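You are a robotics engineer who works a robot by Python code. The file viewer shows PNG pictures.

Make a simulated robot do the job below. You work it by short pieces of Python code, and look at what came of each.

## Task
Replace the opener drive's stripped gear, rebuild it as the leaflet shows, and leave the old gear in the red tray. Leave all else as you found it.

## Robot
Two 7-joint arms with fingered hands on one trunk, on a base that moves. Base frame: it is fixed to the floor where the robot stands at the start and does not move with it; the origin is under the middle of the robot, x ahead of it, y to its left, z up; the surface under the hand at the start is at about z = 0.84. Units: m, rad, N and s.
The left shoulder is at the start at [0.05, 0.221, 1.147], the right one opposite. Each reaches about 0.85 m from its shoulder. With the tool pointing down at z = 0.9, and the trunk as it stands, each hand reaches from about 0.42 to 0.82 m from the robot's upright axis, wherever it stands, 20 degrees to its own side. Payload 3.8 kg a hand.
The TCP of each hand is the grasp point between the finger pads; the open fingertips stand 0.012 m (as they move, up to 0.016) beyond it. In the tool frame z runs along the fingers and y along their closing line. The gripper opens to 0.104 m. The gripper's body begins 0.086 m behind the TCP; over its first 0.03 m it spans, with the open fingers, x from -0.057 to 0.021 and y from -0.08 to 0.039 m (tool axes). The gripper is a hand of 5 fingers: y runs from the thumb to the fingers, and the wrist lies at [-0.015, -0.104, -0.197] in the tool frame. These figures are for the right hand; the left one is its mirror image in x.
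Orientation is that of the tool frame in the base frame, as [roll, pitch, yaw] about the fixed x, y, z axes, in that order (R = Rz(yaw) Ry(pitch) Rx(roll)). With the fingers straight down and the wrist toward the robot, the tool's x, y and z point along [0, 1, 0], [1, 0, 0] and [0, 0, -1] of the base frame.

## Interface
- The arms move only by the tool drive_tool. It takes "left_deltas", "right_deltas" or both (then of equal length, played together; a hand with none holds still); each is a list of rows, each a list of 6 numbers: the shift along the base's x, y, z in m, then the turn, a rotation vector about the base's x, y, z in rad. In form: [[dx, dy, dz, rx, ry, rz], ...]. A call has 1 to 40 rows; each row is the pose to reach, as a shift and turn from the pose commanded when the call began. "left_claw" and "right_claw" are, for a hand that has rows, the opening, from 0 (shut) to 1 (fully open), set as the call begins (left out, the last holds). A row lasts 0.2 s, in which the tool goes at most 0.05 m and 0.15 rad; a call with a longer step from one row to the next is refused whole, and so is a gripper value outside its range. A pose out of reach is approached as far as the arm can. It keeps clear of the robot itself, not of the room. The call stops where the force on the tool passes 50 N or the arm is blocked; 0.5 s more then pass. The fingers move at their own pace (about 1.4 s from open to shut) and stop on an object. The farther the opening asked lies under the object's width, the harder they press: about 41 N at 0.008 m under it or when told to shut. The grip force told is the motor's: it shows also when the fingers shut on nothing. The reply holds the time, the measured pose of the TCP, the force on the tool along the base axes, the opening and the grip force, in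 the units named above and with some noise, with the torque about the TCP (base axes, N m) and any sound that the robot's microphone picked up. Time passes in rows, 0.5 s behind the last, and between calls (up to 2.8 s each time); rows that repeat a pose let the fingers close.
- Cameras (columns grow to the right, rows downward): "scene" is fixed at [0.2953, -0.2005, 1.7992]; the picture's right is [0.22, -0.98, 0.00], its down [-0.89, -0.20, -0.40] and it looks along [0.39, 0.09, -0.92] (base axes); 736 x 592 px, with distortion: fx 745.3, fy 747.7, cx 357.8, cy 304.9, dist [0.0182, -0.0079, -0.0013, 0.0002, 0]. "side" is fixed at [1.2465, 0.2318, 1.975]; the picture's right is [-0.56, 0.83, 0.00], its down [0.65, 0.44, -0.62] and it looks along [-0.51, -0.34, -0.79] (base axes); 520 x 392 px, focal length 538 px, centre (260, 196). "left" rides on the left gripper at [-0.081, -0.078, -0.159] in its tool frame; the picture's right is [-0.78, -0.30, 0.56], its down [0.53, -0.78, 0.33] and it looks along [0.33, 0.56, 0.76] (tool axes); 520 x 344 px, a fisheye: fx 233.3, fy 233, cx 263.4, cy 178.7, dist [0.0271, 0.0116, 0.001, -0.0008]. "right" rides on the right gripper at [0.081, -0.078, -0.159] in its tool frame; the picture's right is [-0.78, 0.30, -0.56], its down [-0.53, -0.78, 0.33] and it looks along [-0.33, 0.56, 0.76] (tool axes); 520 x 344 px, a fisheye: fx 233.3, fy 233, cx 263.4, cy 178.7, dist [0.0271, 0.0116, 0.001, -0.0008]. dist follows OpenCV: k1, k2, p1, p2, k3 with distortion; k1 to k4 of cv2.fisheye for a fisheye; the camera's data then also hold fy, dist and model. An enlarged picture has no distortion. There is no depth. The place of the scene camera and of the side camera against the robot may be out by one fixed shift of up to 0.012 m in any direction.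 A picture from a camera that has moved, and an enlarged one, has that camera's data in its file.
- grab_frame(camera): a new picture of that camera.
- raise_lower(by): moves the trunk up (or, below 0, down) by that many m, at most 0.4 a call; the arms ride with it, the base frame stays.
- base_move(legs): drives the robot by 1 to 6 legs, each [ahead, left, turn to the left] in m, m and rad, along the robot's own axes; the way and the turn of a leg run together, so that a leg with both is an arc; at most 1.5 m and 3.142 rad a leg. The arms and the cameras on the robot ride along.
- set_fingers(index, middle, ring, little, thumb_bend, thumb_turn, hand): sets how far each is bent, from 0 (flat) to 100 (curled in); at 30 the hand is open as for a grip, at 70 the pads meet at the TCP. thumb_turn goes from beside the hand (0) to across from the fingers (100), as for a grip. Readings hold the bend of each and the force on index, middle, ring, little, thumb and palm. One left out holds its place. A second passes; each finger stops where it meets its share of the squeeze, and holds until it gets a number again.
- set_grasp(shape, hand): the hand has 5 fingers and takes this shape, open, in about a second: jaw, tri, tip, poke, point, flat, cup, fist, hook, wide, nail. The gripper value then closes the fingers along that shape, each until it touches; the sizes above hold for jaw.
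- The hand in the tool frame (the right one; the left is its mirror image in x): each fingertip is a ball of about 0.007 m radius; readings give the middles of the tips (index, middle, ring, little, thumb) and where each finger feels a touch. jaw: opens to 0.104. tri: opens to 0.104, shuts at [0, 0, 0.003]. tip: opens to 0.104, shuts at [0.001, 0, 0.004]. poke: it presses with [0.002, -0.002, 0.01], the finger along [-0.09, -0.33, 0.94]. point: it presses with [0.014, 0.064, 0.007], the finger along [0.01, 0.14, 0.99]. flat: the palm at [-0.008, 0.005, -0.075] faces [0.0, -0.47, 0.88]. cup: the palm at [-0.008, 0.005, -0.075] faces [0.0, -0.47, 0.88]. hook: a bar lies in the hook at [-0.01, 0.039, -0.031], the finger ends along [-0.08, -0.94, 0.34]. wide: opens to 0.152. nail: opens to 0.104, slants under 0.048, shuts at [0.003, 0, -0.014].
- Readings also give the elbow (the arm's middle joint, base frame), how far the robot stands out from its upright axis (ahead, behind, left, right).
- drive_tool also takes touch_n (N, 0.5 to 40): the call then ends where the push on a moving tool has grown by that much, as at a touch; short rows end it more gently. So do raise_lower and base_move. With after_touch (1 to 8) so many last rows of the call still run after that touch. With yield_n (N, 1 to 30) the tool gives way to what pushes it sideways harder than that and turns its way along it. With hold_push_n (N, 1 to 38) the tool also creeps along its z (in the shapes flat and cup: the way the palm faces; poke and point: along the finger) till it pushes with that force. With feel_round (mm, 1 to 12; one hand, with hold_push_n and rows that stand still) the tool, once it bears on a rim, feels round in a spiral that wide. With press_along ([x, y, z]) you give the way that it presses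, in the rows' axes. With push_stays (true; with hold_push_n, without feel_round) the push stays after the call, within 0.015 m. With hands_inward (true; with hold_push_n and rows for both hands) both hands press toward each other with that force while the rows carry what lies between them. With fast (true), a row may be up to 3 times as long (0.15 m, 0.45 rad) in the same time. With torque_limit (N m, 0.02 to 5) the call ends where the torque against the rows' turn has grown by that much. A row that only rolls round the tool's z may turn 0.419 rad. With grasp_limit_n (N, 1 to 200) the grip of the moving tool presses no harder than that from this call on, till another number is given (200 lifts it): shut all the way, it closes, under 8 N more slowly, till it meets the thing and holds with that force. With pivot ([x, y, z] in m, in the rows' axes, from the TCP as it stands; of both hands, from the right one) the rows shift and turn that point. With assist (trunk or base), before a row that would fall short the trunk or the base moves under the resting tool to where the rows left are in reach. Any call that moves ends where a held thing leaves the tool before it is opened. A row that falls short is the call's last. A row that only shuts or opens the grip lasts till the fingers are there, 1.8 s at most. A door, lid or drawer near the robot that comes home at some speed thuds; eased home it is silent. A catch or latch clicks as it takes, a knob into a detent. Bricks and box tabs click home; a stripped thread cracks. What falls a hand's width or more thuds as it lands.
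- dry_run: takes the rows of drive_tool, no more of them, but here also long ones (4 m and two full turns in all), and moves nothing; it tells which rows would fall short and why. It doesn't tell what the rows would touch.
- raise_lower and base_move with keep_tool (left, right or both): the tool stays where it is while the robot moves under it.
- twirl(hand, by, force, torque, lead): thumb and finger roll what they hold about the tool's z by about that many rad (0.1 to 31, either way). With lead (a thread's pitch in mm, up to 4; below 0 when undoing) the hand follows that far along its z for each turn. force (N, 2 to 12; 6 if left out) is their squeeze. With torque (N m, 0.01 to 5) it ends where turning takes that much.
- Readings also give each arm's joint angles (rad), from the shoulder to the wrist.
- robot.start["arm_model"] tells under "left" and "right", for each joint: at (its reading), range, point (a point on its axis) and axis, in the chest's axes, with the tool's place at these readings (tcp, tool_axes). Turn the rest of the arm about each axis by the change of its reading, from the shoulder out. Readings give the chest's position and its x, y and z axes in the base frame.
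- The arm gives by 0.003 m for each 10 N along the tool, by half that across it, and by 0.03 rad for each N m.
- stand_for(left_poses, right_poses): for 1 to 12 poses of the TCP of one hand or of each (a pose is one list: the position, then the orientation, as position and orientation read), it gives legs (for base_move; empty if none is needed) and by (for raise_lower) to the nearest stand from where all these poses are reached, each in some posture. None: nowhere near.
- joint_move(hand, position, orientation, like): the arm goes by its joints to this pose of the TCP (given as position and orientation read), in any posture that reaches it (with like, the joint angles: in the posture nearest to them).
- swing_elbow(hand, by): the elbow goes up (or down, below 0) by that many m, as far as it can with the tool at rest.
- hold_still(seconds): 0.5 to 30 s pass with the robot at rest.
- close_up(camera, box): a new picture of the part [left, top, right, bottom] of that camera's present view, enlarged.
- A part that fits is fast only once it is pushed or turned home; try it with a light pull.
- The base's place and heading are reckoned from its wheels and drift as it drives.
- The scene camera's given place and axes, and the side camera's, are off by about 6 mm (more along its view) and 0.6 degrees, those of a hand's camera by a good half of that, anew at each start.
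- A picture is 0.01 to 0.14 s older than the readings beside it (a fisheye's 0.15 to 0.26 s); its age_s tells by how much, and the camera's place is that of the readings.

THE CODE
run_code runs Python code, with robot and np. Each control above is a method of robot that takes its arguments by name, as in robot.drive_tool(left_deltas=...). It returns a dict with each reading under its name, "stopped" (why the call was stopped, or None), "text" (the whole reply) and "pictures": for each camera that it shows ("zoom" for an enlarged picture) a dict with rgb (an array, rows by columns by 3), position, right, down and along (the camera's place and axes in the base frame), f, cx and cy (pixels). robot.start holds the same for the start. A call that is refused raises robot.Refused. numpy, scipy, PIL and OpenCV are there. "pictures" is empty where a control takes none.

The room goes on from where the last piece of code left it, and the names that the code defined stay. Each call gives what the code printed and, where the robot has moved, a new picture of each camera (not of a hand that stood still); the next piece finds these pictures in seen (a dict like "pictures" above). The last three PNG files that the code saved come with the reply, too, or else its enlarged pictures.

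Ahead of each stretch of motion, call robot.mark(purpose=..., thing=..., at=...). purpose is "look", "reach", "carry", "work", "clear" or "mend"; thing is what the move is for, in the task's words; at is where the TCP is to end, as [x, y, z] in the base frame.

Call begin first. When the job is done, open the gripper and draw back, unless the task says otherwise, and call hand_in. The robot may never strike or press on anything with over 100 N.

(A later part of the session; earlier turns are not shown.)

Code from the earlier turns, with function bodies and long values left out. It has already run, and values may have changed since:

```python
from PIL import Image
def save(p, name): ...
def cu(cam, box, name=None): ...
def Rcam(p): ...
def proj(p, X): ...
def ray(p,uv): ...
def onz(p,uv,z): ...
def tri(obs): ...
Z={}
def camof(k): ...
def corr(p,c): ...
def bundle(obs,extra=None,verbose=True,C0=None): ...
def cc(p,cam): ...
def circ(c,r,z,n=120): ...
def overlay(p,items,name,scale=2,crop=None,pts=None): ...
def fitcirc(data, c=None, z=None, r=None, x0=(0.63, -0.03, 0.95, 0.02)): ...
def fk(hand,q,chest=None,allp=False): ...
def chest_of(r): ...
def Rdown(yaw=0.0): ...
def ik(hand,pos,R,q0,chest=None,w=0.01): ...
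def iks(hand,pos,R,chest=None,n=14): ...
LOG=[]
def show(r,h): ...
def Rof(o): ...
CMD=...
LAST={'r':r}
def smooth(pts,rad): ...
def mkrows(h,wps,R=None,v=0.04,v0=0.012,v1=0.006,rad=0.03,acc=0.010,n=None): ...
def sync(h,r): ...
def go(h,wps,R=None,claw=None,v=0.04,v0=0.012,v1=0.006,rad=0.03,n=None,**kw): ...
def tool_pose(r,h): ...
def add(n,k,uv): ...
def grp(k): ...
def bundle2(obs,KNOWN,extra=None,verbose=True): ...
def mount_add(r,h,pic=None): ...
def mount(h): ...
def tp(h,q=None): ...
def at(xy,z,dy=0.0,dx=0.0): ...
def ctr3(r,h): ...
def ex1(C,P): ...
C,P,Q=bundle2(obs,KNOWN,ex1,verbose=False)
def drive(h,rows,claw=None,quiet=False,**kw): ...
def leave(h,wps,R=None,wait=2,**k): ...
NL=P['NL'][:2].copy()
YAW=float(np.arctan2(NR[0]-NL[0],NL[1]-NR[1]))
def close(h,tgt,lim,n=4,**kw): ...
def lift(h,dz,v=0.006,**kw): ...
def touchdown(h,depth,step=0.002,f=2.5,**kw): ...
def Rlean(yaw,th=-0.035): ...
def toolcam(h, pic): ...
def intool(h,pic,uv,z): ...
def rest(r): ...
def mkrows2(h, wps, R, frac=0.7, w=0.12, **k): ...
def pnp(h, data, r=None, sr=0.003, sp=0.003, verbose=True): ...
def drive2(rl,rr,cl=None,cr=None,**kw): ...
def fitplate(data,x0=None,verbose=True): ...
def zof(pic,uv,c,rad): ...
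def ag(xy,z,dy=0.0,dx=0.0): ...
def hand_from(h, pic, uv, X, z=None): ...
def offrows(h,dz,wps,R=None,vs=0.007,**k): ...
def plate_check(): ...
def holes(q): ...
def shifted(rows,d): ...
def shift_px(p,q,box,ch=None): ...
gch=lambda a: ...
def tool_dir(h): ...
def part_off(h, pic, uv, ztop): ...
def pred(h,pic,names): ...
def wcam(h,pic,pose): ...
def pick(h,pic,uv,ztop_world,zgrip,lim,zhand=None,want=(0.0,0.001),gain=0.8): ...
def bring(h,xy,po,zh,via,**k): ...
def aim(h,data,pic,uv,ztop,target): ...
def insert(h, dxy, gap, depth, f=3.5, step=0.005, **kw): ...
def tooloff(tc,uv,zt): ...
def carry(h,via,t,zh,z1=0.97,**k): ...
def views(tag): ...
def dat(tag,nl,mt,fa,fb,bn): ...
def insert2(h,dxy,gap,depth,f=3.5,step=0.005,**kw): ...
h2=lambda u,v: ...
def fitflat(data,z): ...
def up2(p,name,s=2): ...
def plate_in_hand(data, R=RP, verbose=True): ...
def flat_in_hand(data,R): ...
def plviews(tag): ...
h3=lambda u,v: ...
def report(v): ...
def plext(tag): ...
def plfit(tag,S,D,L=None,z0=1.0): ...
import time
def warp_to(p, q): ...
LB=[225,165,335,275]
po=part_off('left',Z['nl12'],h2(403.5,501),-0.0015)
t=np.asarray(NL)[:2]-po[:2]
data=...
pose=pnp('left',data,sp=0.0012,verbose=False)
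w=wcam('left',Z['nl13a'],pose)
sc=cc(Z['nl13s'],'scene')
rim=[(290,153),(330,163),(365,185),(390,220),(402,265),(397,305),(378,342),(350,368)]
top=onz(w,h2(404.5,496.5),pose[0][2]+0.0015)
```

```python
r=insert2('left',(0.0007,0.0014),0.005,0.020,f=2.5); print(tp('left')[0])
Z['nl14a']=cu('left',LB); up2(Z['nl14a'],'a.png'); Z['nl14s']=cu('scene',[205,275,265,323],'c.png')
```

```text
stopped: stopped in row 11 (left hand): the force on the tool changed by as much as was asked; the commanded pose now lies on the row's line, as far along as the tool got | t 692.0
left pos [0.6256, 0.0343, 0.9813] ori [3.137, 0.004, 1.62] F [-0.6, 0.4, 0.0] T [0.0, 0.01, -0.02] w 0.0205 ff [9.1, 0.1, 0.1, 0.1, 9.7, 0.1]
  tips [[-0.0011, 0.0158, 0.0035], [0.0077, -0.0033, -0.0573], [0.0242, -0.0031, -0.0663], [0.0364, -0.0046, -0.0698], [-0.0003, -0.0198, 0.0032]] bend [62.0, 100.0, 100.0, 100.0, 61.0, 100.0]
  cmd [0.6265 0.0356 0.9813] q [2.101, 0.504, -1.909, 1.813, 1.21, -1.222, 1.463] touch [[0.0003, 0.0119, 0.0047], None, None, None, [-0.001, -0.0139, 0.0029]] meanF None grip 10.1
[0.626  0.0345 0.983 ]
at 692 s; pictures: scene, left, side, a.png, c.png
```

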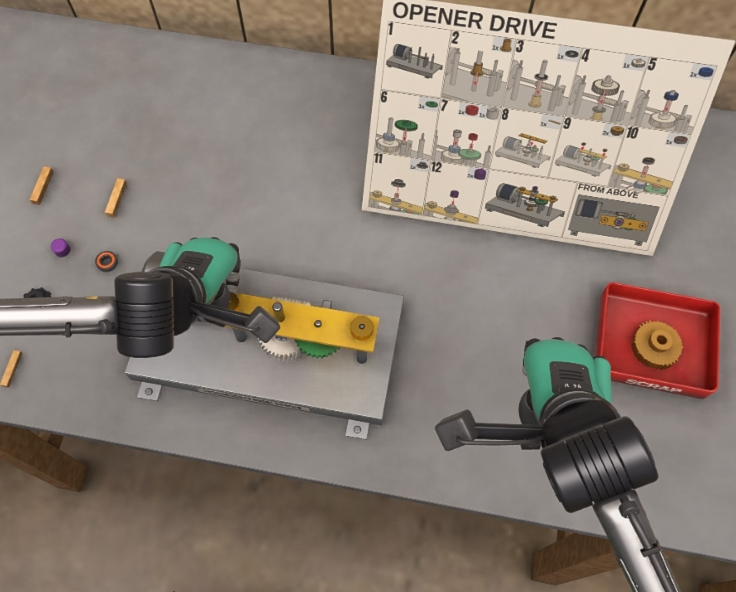

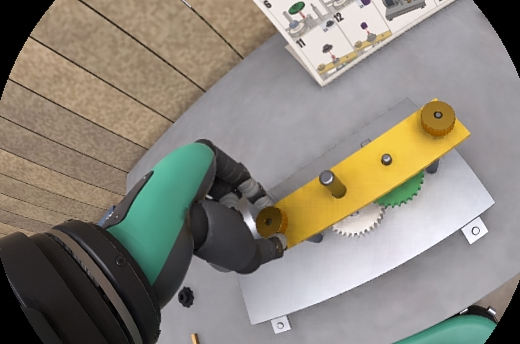

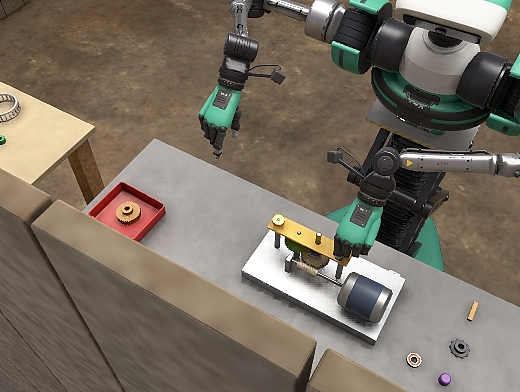

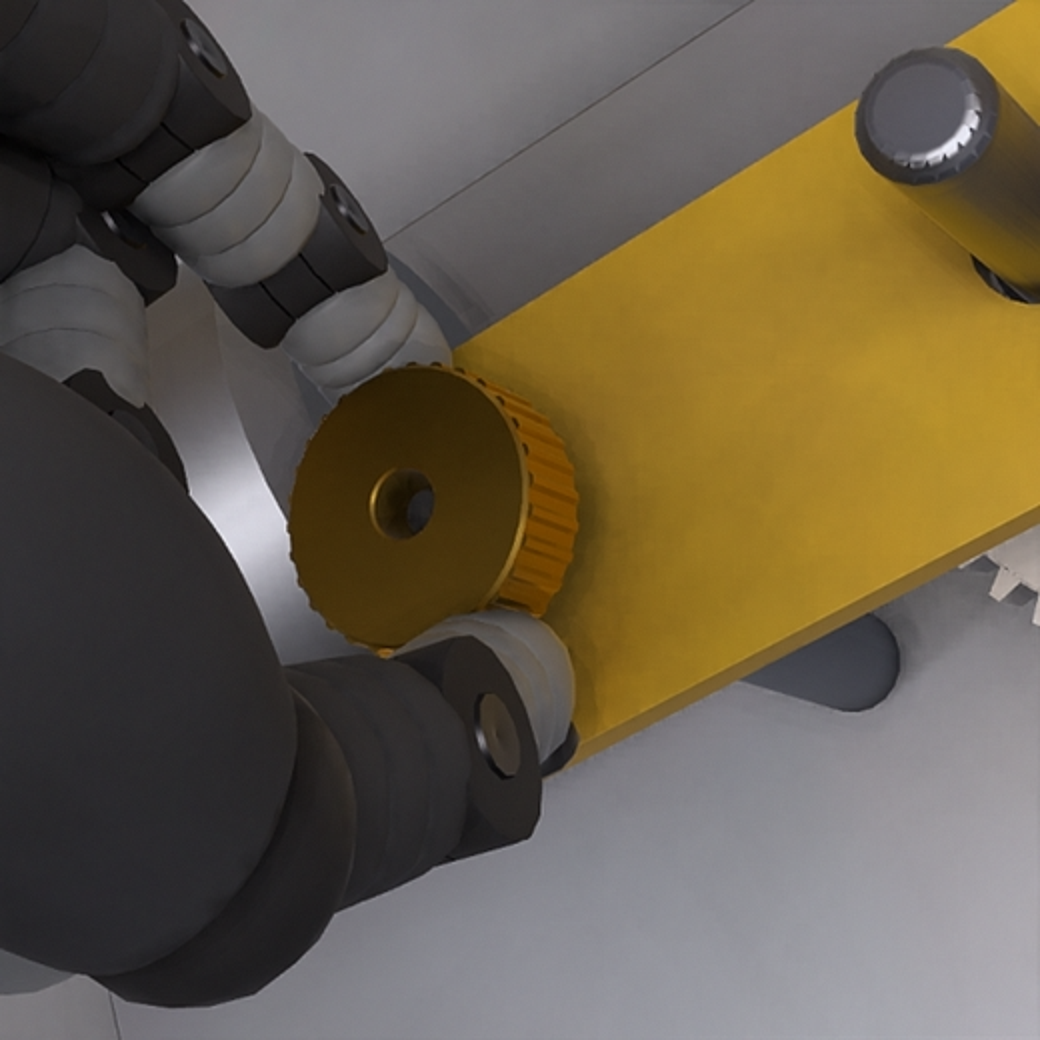

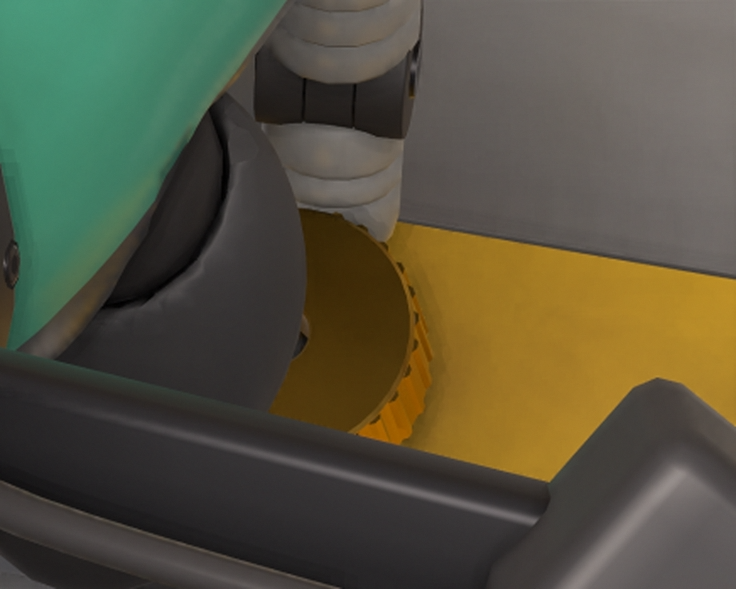

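```python
robot.mark(purpose='work',thing='left brass thumb nut',at=[0.6255,0.0345,0.978])
t0=time.time()
r=robot.twirl(hand='left',by=23.0,force=7,lead=1.0); LOG.append(r); LAST['r']=r
show(r,'left'); print(r['left_joint angles'],rest(r),time.time()-t0)
Z['nl15a']=cu('left',LB); up2(Z['nl15a'],'a.png'); Z['nl15z']=cu('left',[245,195,295,245]); up2(Z['nl15z'],'b.png'); Z['nl15s']=cu('scene',[205,275,265,323],'c.png')
```

```text
stopped: it turns too hard, or the strokes slip, at about 0.29 N m | t 790.4
left pos [0.6169, 0.0292, 0.9828] ori [3.125, -0.014, 0.926] F [0.0, 0.2, -0.2] T [-0.02, 0.0, 0.01] w 0.0356 ff [0.0, 0.0, 0.0, 0.1, 0.1, 0.0]
  tips [[0.0005, 0.0242, 0.004], [0.0084, -0.0041, -0.0481], [0.0252, -0.0075, -0.0546], [0.0364, -0.0075, -0.0619], [-0.0001, -0.0251, 0.0025]] bend [56.0, 93.0, 95.0, 96.0, 57.0, 100.0]
[1.834, 0.705, -1.621, 1.829, 1.314, -1.002, 0.576] ['fingers rolled: 22.305', 'strokes: 34', 'stopped: it turns too hard, or the strokes slip, at about 0.29 N m'] 238.99505305290222
at 790 s; pictures: scene, left, side, a.png, b.png, c.png
```

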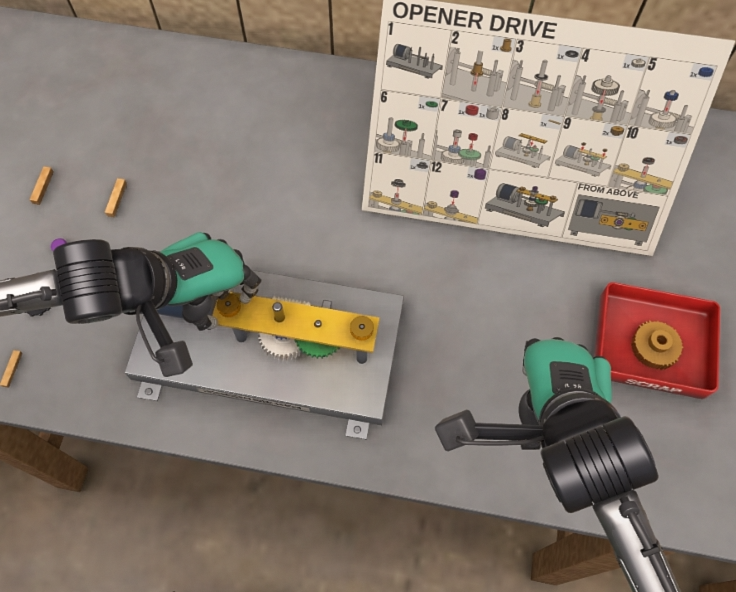

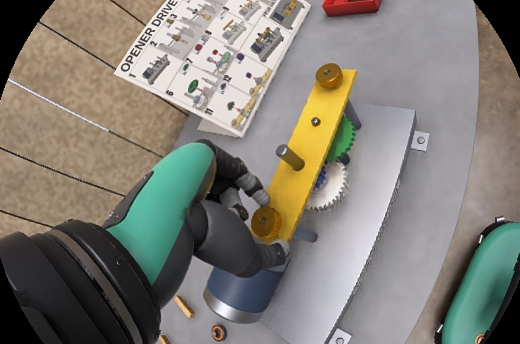

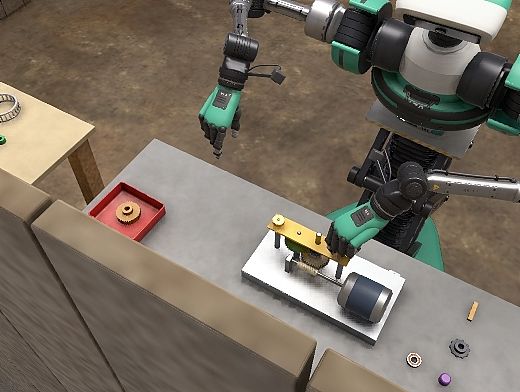

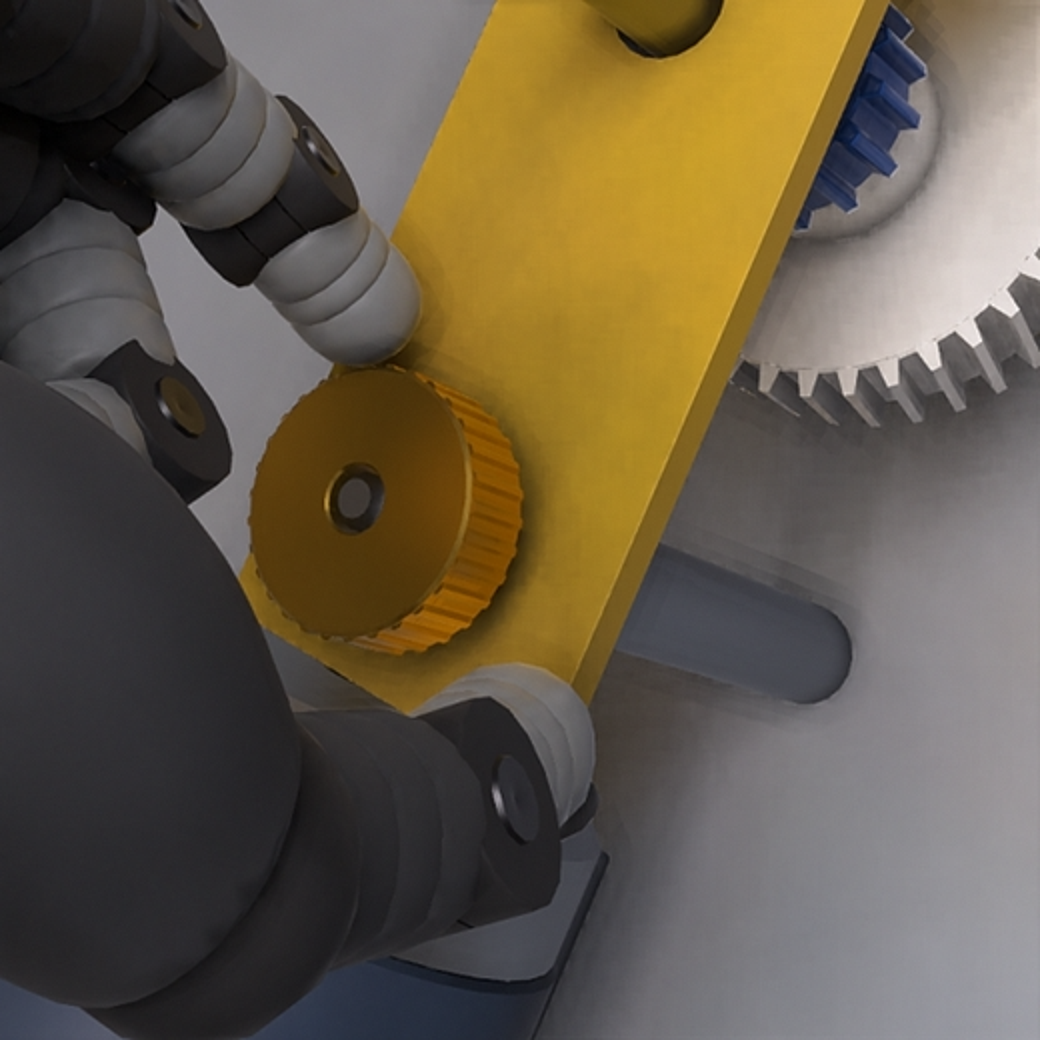

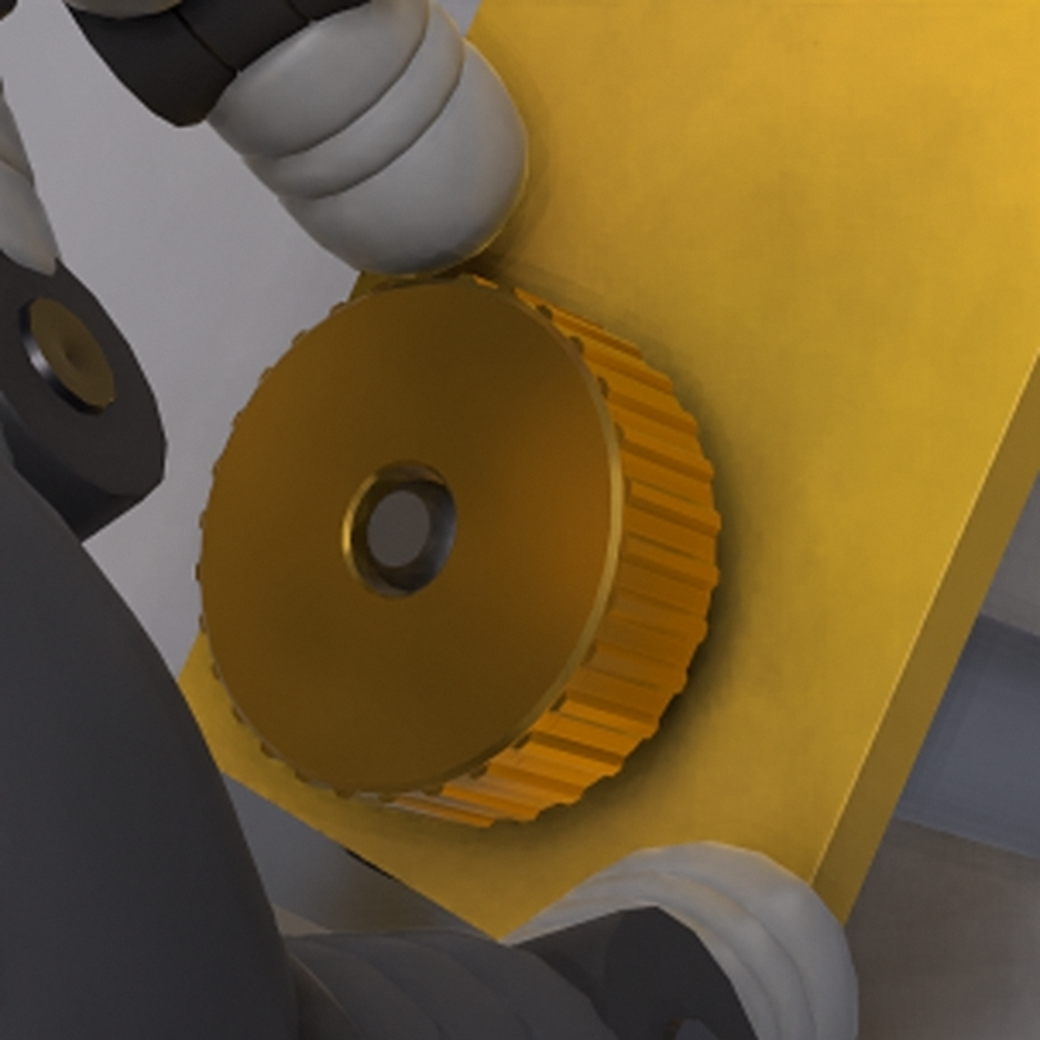

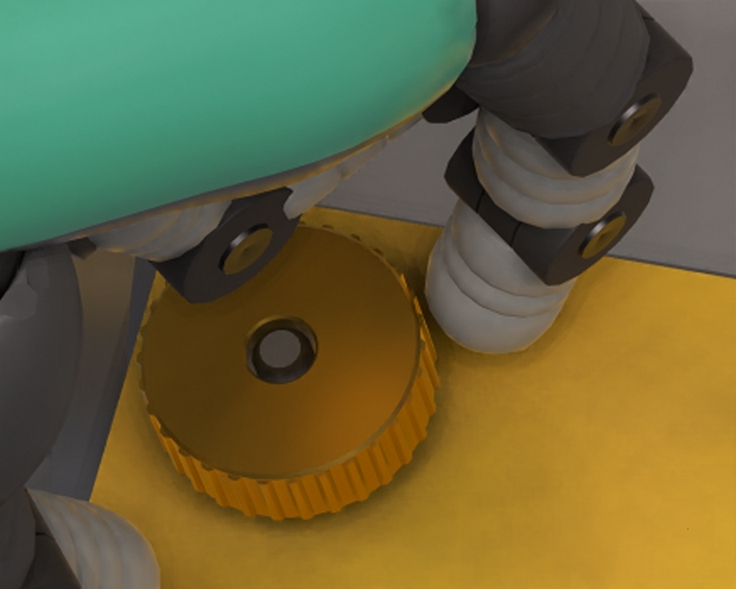

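```python
for r_ in LOG:
    if r_['t']<62: print(r_['t'],r_['left_position'],r_['left_orientation'],r_['left_width'],r_['left_finger_force'],r_['left_force'],r_['left_shape'],np.array(r_['left_fingertips'])[[0,1,4]].tolist(),r_.get('left_touch'),[l[:60] for l in rest(r_) if l])
def row(keys,name):
    Image.fromarray(np.hstack([np.asarray(Z[k]['rgb']).astype(np.uint8) for k in keys])).save(name)
row(['brg1','brg2','brg3'],'a.png'); row(['spr0','spr1','spr2'],'b.png'); save(Z['cap1'],'c.png')
```

```text
1.4 [0.5343, 0.1593, 1.0248] [3.138, 0.001, 1.568] 0.1038 0.0 [0.0, 0.6, 0.1] jaw [[-0.0056, 0.0584, 0.0031], [0.0114, 0.058, 0.0041], [0.0, -0.059, 0.0021]] None []
2.4 [0.5351, 0.1589, 1.0245] [3.14, 0.001, 1.57] 0.1018 0.1 [-1.0, 0.5, 0.4] tri [[-0.0088, 0.0578, 0.0028], [0.0081, 0.0587, 0.0035], [0.0, -0.059, 0.0021]] None []
4.6 [0.6321, -0.0298, 1.0264] [-3.138, -0.003, 1.618] 0.0389 0.1 [0.5, -0.2, -0.7] tri [[-0.0084, 0.0265, 0.0042], [0.0089, 0.027, 0.0034], [-0.0004, -0.0282, 0.0026]] None []
5.6 [0.6271, -0.0245, 0.9977] [-3.141, -0.005, 1.618] 0.039 0.0 [0.4, -0.3, 0.5] tri [[-0.0084, 0.0265, 0.0042], [0.0089, 0.027, 0.0034], [-0.0004, -0.0282, 0.0026]] None []
6.7 [0.6277, -0.0268, 0.9965] [-3.141, -0.005, 1.618] 0.0156 7.3 [1.3, -0.8, 0.4] tri [[-0.0089, 0.0152, 0.0042], [0.009, 0.0141, 0.0049], [0.0, -0.0193, 0.0027]] [[-0.0073, 0.01, 0.0061], [0.0054, 0.0092, 0.006], None, None, [-0.0007, -0.0135, 0.0066]] []
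9.4 [0.6276, -0.0273, 1.0244] [-3.14, -0.005, 1.618] 0.0126 17.4 [-1.0, 0.4, -0.6] tri [[-0.0095, 0.0138, 0.0032], [0.0089, 0.0106, 0.0044], [0.0029, -0.0153, 0.0023]] [[-0.0093, 0.0095, 0.0038], [0.0061, 0.0082, 0.0023], None, None, [0.0007, -0.0109, 0.0011]] ['heard: pop']
13.1 [0.7001, 0.3336, 0.8565] [-3.139, -0.002, 1.625] 0.0125 17.5 [0.6, 0.0, 0.7] tri [[-0.0093, 0.0121, 0.004], [0.0089, 0.0106, 0.0044], [0.0029, -0.0153, 0.0023]] [[-0.0079, 0.0099, 0.0034], [0.0047, 0.0071, 0.0029], None, None, [-0.0002, -0.0115, 0.0018]] []
14.4 [0.701, 0.334, 0.851] [-3.141, -0.002, 1.625] 0.0132 21.4 [-0.5, -0.6, 1.4] tri [[-0.0042, 0.0141, 0.0032], [0.0104, 0.0082, 0.0025], [-0.0036, -0.0162, 0.0027]] [[-0.0043, 0.0112, 0.0046], [0.0054, 0.0061, 0.0028], None, None, [-0.0027, -0.0108, 0.0036]] ['stopped in row 4 (left hand): the force on the tool changed ']
15.8 [0.7006, 0.3342, 0.8511] [3.136, 0.0, 1.624] 0.0113 24.8 [0.7, 0.1, 1.0] tri [[-0.0049, 0.0142, 0.003], [0.0107, 0.0103, 0.0039], [0.0023, -0.0146, 0.002]] [[-0.0035, 0.0128, 0.0043], [0.0071, 0.0069, 0.0036], None, None, [0.0008, -0.011, 0.0021]] ['stopped in row 4 (left hand): the force on the tool changed ']
20.8 [0.6275, -0.0289, 0.9917] [3.138, -0.002, 1.624] 0.0402 0.0 [0.8, -0.4, 1.0] tri [[-0.0086, 0.0268, 0.0043], [0.009, 0.0272, 0.0028], [0.0003, -0.0285, 0.0026]] None []
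22.3 [0.6268, -0.028, 0.9896] [3.136, 0.0, 1.624] 0.0237 6.8 [-0.6, 0.9, 1.2] tri [[-0.0089, 0.0174, 0.0041], [0.0087, 0.0179, 0.0029], [-0.0001, -0.018, 0.0023]] [[-0.0057, 0.0139, 0.0059], [0.0066, 0.0112, 0.0027], None, None, [-0.0002, -0.0112, 0.003]] []
24.2 [0.6281, -0.0267, 1.0237] [3.138, 0.0, 1.624] 0.019 10.5 [0.3, 0.0, -0.5] tri [[-0.0094, 0.0149, 0.0041], [0.0093, 0.0161, 0.0025], [-0.0001, -0.0171, 0.0031]] [[-0.0053, 0.0122, 0.0053], [0.0062, 0.0123, 0.0024], None, None, [0.0003, -0.0119, 0.0026]] []
27.7 [0.6205, 0.3346, 0.8616] [-3.139, 0.001, 1.626] 0.0185 9.6 [-0.3, -0.3, -0.5] tri [[-0.0094, 0.0149, 0.0041], [0.0093, 0.0161, 0.0025], [-0.0014, -0.0165, 0.0035]] [[-0.0065, 0.011, 0.0039], [0.0059, 0.0122, 0.0034], None, None, [-0.0008, -0.0117, 0.0026]] []
29.2 [0.6198, 0.3345, 0.856] [-3.141, 0.001, 1.626] 0.0178 9.6 [0.0, 0.3, 2.0] tri [[-0.0094, 0.0149, 0.0041], [0.0093, 0.0161, 0.0025], [-0.0014, -0.0165, 0.0035]] [[-0.0071, 0.0118, 0.0059], [0.0057, 0.0113, 0.004], None, None, [-0.0005, -0.0122, 0.0034]] ['stopped in row 5 (left hand): the force on the tool changed ']
34.2 [0.6258, -0.0281, 0.9792] [3.11, 0.001, 1.622] 0.0394 0.0 [0.3, 0.2, -0.2] tri [[-0.0089, 0.0273, 0.0036], [0.0097, 0.0268, 0.0038], [-0.0008, -0.0281, 0.0033]] None []
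35.7 [0.6264, -0.0275, 0.9775] [3.109, 0.002, 1.622] 0.0234 10.1 [-0.2, -0.1, 3.5] tri [[-0.0089, 0.0187, 0.0042], [0.0071, 0.0178, 0.0034], [-0.0004, -0.0198, 0.0036]] [[-0.008, 0.0153, 0.0071], [0.0071, 0.0144, 0.0026], None, None, [0.0, -0.0153, 0.0056]] []
37.1 [0.6266, -0.0273, 0.9935] [3.11, -0.001, 1.621] 0.0222 7.1 [1.1, -1.4, -0.2] tri [[-0.0089, 0.0187, 0.0042], [0.0092, 0.0194, 0.0038], [-0.0007, -0.02, 0.003]] [[-0.006, 0.0155, 0.0039], [0.0074, 0.014, 0.0042], None, None, [-0.0008, -0.0138, 0.003]] []
38.6 [0.6268, -0.0277, 1.0212] [3.109, 0.001, 1.62] 0.0229 7.2 [0.1, 0.1, -1.1] tri [[-0.0089, 0.0187, 0.0042], [0.0081, 0.0183, 0.0041], [0.0013, -0.0196, 0.0033]] [[-0.007, 0.0142, 0.0031], [0.0073, 0.0136, 0.0028], None, None, [0.0001, -0.014, 0.0026]] []
41.9 [0.699, 0.2613, 0.8585] [3.109, 0.001, 1.62] 0.0223 10.4 [-0.3, 0.4, -0.2] tri [[-0.0089, 0.0187, 0.0042], [0.0087, 0.0192, 0.0026], [0.0002, -0.0191, 0.0025]] [[-0.0062, 0.0156, 0.0044], [0.0063, 0.0137, 0.0027], None, None, [-0.0015, -0.0144, 0.0031]] []
43.4 [0.7001, 0.2618, 0.8523] [3.112, 0.0, 1.619] 0.0224 10.1 [-0.4, 0.0, 0.9] tri [[-0.0089, 0.0187, 0.0042], [0.0087, 0.0192, 0.0026], [0.0002, -0.0191, 0.0025]] [[-0.0055, 0.0157, 0.0044], [0.0066, 0.014, 0.0023], None, None, [-0.0015, -0.0149, 0.0045]] ['stopped in row 5 (left hand): the force on the tool changed ']
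47.6 [0.6244, 0.0338, 1.0183] [-3.139, -0.001, 1.619] 0.0455 0.0 [-0.6, -0.2, 0.0] tri [[-0.008, 0.0304, 0.0037], [0.0094, 0.029, 0.0044], [-0.0009, -0.0308, 0.0033]] None []
48.5 [0.6242, 0.034, 1.0185] [-3.141, -0.001, 1.619] 0.103 0.0 [-0.6, -0.2, 0.3] tip [[-0.0006, 0.0579, 0.0032], [0.0084, -0.0026, -0.0436], [-0.0002, -0.0589, 0.0027]] None []
50.3 [0.6246, 0.0355, 0.9787] [-3.139, 0.001, 1.619] 0.0365 0.0 [0.1, -0.1, -0.4] tip [[-0.0009, 0.0237, 0.0042], [0.0093, -0.0047, -0.0479], [-0.0012, -0.0251, 0.0029]] None []
at 790 s; pictures: a.png, b.png, c.png
```

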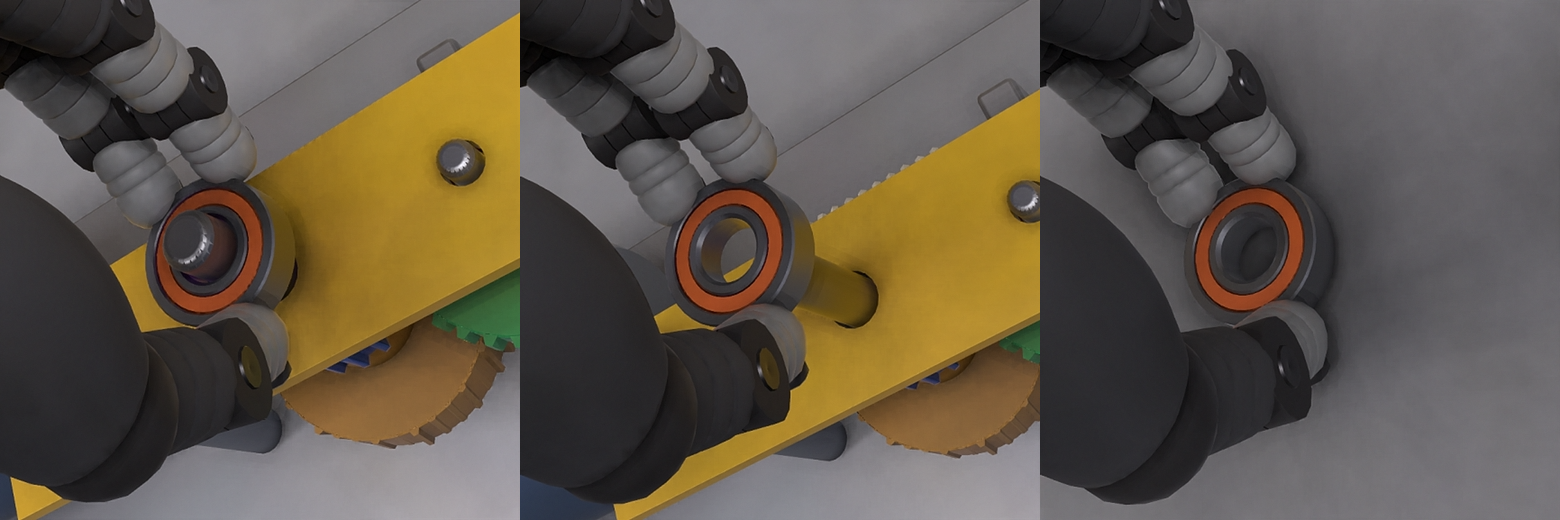

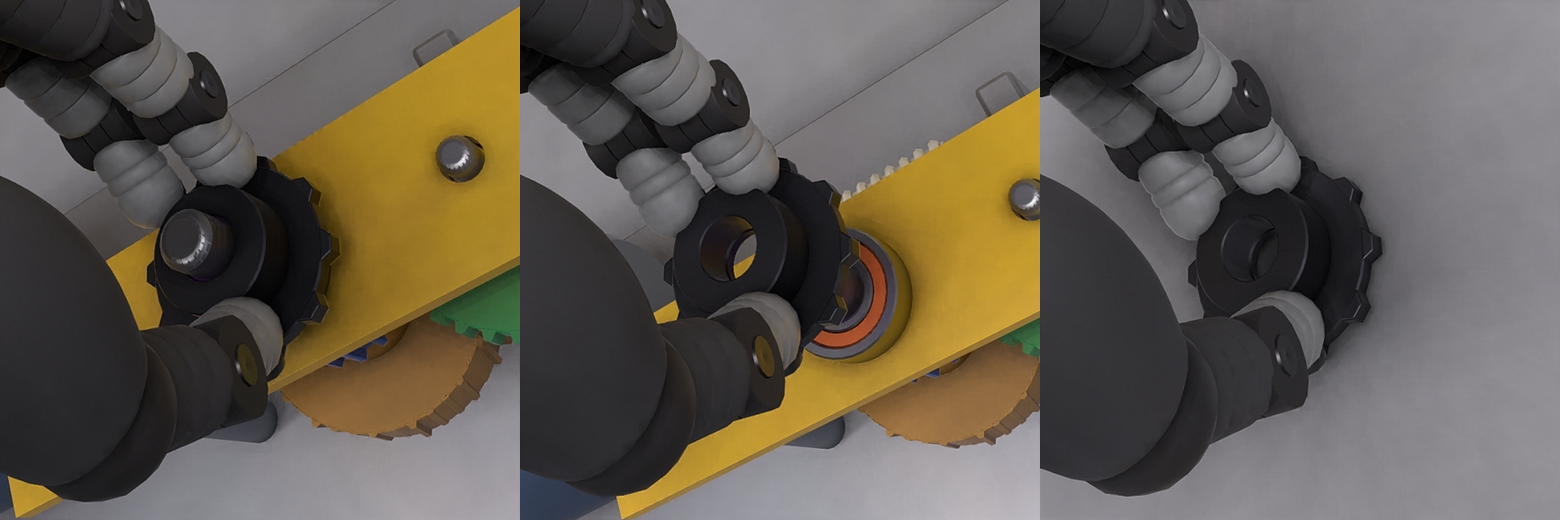

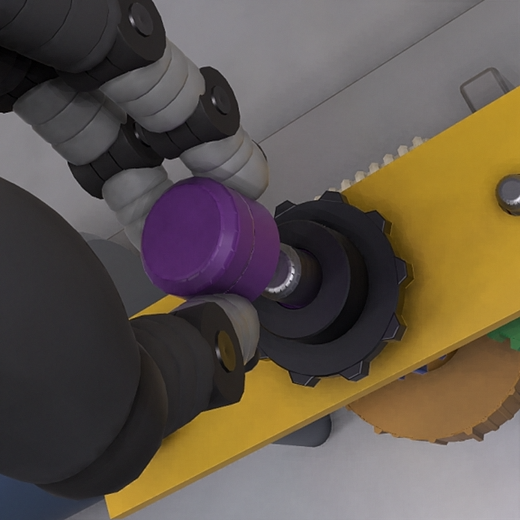

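```python
r=LAST['r']; sync('left',r)
BRG=np.array([0.700,0.262]); RBG=Rlean(YAW,-0.035)
robot.mark(purpose='reach',thing='bearing',at=[0.700,0.262,0.852])
p0=CMD['left'][0].copy()
CMD['left'][0]=p0+[0,0,0.026]
r2=mkrows2('left',[at(p0[:2],1.03),at((0.675,0.20),1.02),at(BRG,0.96),at(BRG,0.885)],RBG,frac=0.75,v=0.04,v0=0.016,v1=0.004,rad=[0.018,0.04,0.04])
CMD['left'][0]=p0
rows=[[0,0,z,0,0,0] for z in (0.003,0.012,0.026)]+[[a[0],a[1],a[2]+0.026]+a[3:] for a in r2]
print(np.round(np.array(rows)[:,:3]+p0,3).tolist())
r=drive('left',rows,claw=0.05,grasp_limit_n=10); print(tp('left')[0])
r=robot.set_grasp(shape='tri',hand='left'); LOG.append(r); show(r,'left'); print(tp('left')[0])
Z['brg10']=cu('left',LB); up2(Z['brg10'],'a.png'); Z['sc38']=cu('scene',[210,265,390,380],'b.png'); Z['lf10']=cu('scene',[612,118,694,198],'c.png')
```

```text
[[0.617, 0.029, 0.986], [0.617, 0.029, 0.995], [0.617, 0.029, 1.009], [0.619, 0.035, 1.026], [0.628, 0.06, 1.028], [0.639, 0.094, 1.026], [0.651, 0.129, 1.024], [0.663, 0.164, 1.022], [0.675, 0.198, 1.014], [0.686, 0.227, 0.994], [0.695, 0.25, 0.966], [0.7, 0.261, 0.935], [0.7, 0.262, 0.91], [0.7, 0.262, 0.893], [0.7, 0.262, 0.885]]
stopped: None | t 793.8
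left pos [0.7001, 0.2646, 0.8845] ori [3.105, 0.002, 1.62] F [-0.5, -0.5, 0.2] T [-0.02, -0.02, 0.0] w 0.0487 ff [0.0, 0.0, 0.0, 0.1, 0.0, 0.0]
  tips [[0.0001, 0.0316, 0.0037], [0.0084, -0.0041, -0.0481], [0.0252, -0.0075, -0.0546], [0.0364, -0.0075, -0.0619], [-0.0001, -0.0333, 0.0025]] bend [50.0, 93.0, 95.0, 96.0, 52.0, 100.0]
  cmd [0.7   0.262 0.885] q [1.672, 0.986, -1.717, 1.642, 0.993, -0.918, 0.942] touch None meanF None grip 0.0
[0.6979 0.2637 0.8847]
stopped: None | t 794.7
left pos [0.7001, 0.2644, 0.8849] ori [3.105, 0.002, 1.62] F [-0.3, -1.0, 0.2] T [-0.04, 0.02, 0.0] w 0.0946 ff [0.0, 0.0, 0.0, 0.1, 0.0, 0.0]
  tips [[-0.0087, 0.0582, 0.0027], [0.0094, 0.0537, 0.005], [0.0252, -0.0075, -0.0546], [0.0364, -0.0075, -0.0619], [-0.0005, -0.059, 0.0025]] bend [31.0, 35.0, 95.0, 96.0, 33.0, 98.0]
[0.6979 0.2635 0.8851]
at 797 s; pictures: scene, left, side, a.png, b.png, c.png
```

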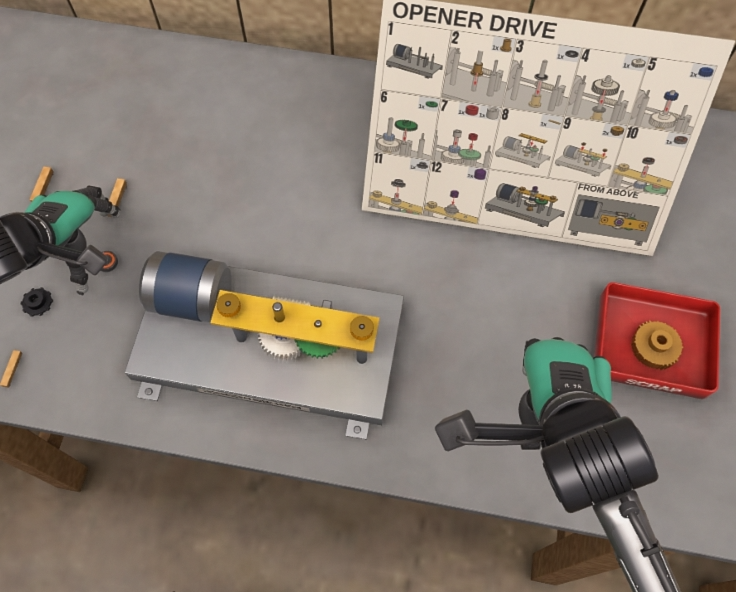

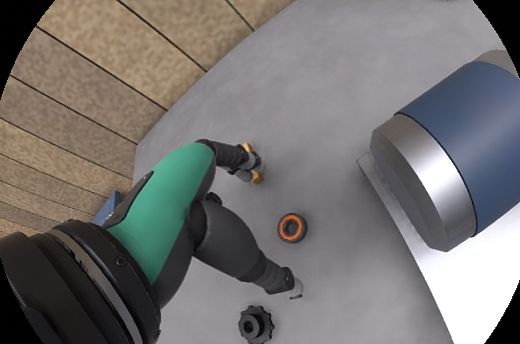

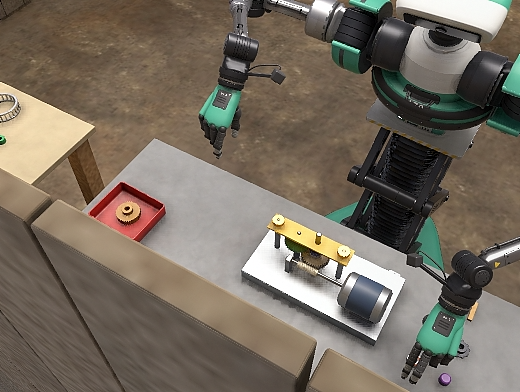

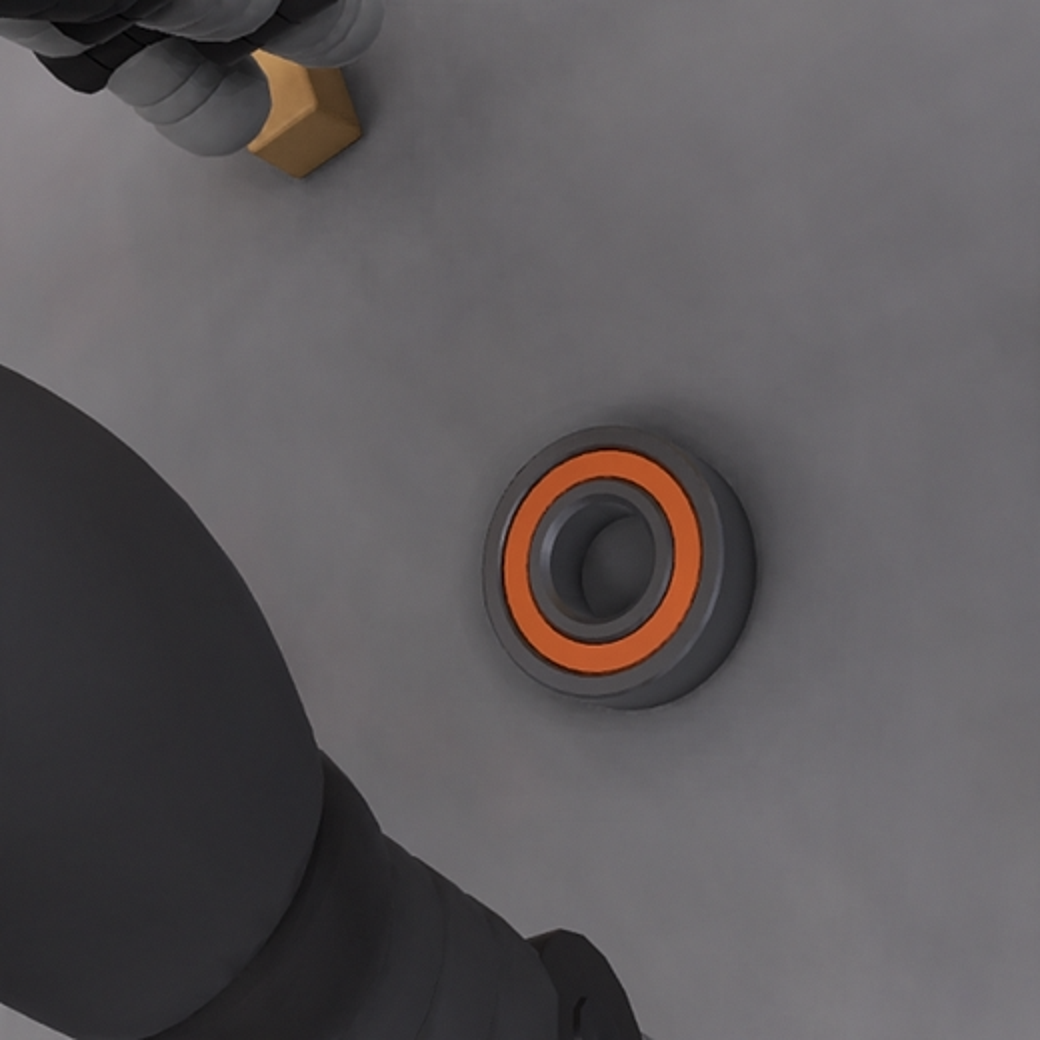

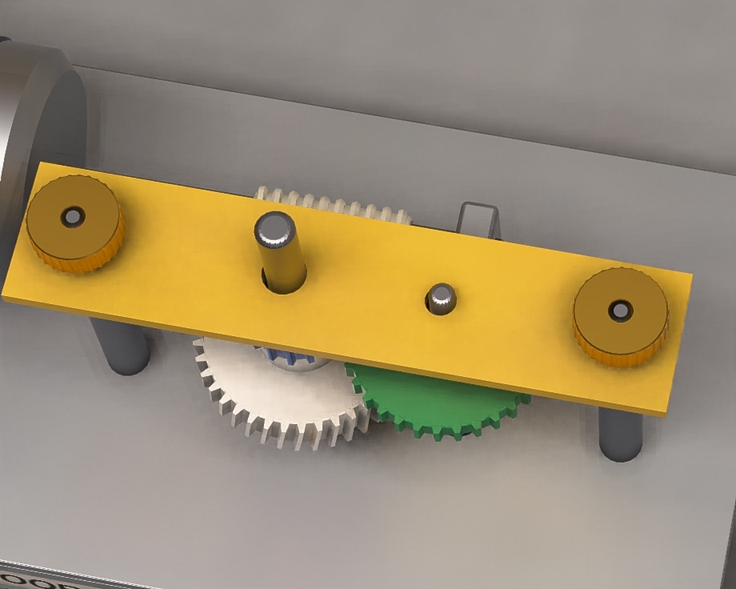

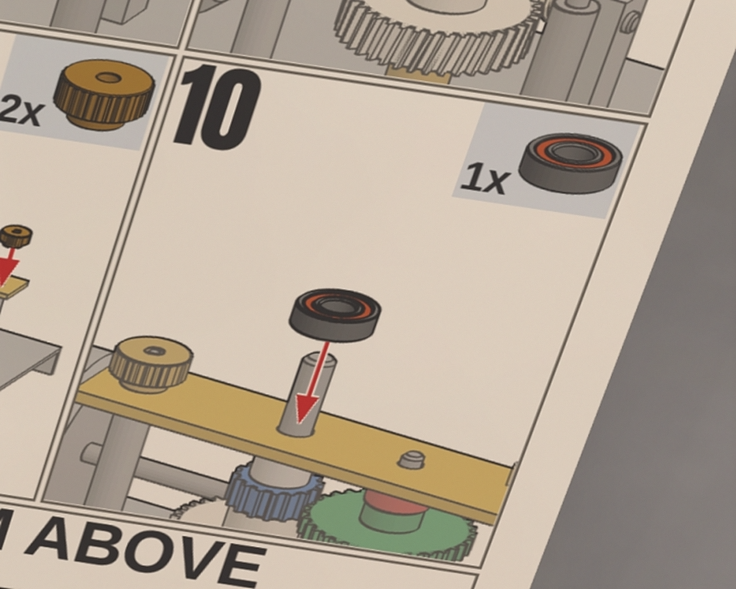

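```python
CMD['left'][0]=np.array([0.699,0.264,0.885])
po=part_off('left',Z['brg10'],h2(599,559),0.885-0.8485); want=part_off('left',Z['brg3'],(207,250),0.0038); print(po,CMD['left'][0]+po,want)
tg=np.r_[CMD['left'][0][:2]+po[:2]-0.5*want[:2],0.8565]
rows=mkrows('left',[tg+[0,0,0.012],tg],v=0.008,v0=0.003,v1=0.002,acc=0.002,rad=0.008)
print(len(rows))
r=drive('left',rows+[rows[-1]],claw=0.040); print(tp('left')[0])
Z['brg11']=cu('left',LB); up2(Z['brg11'],'a.png'); up2(Z['brg3'],'b.png')
```

```text
[ 0.     -0.0013 -0.0365] [0.699  0.2627 0.8485] [ 0.0005  0.0015 -0.0038]
6
stopped: None | t 800.8
left pos [0.7005, 0.2615, 0.8559] ori [3.105, 0.002, 1.62] F [0.2, -0.3, -0.5] T [0.0, 0.01, 0.0] w 0.0406 ff [0.1, 0.1, 0.0, 0.0, 0.0, 0.1]
  tips [[-0.0095, 0.027, 0.0043], [0.0094, 0.0258, 0.0025], [0.0252, -0.0075, -0.0546], [0.0364, -0.0075, -0.0619], [-0.0002, -0.0269, 0.0018]] bend [55.0, 55.0, 95.0, 96.0, 54.0, 100.0]
  cmd [0.6988 0.262  0.8565] q [1.669, 0.967, -1.778, 1.628, 0.955, -0.864, 0.995] touch None meanF None grip 0.1
[0.7    0.2617 0.8565]
at 801 s; pictures: scene, left, side, a.png, b.png
```

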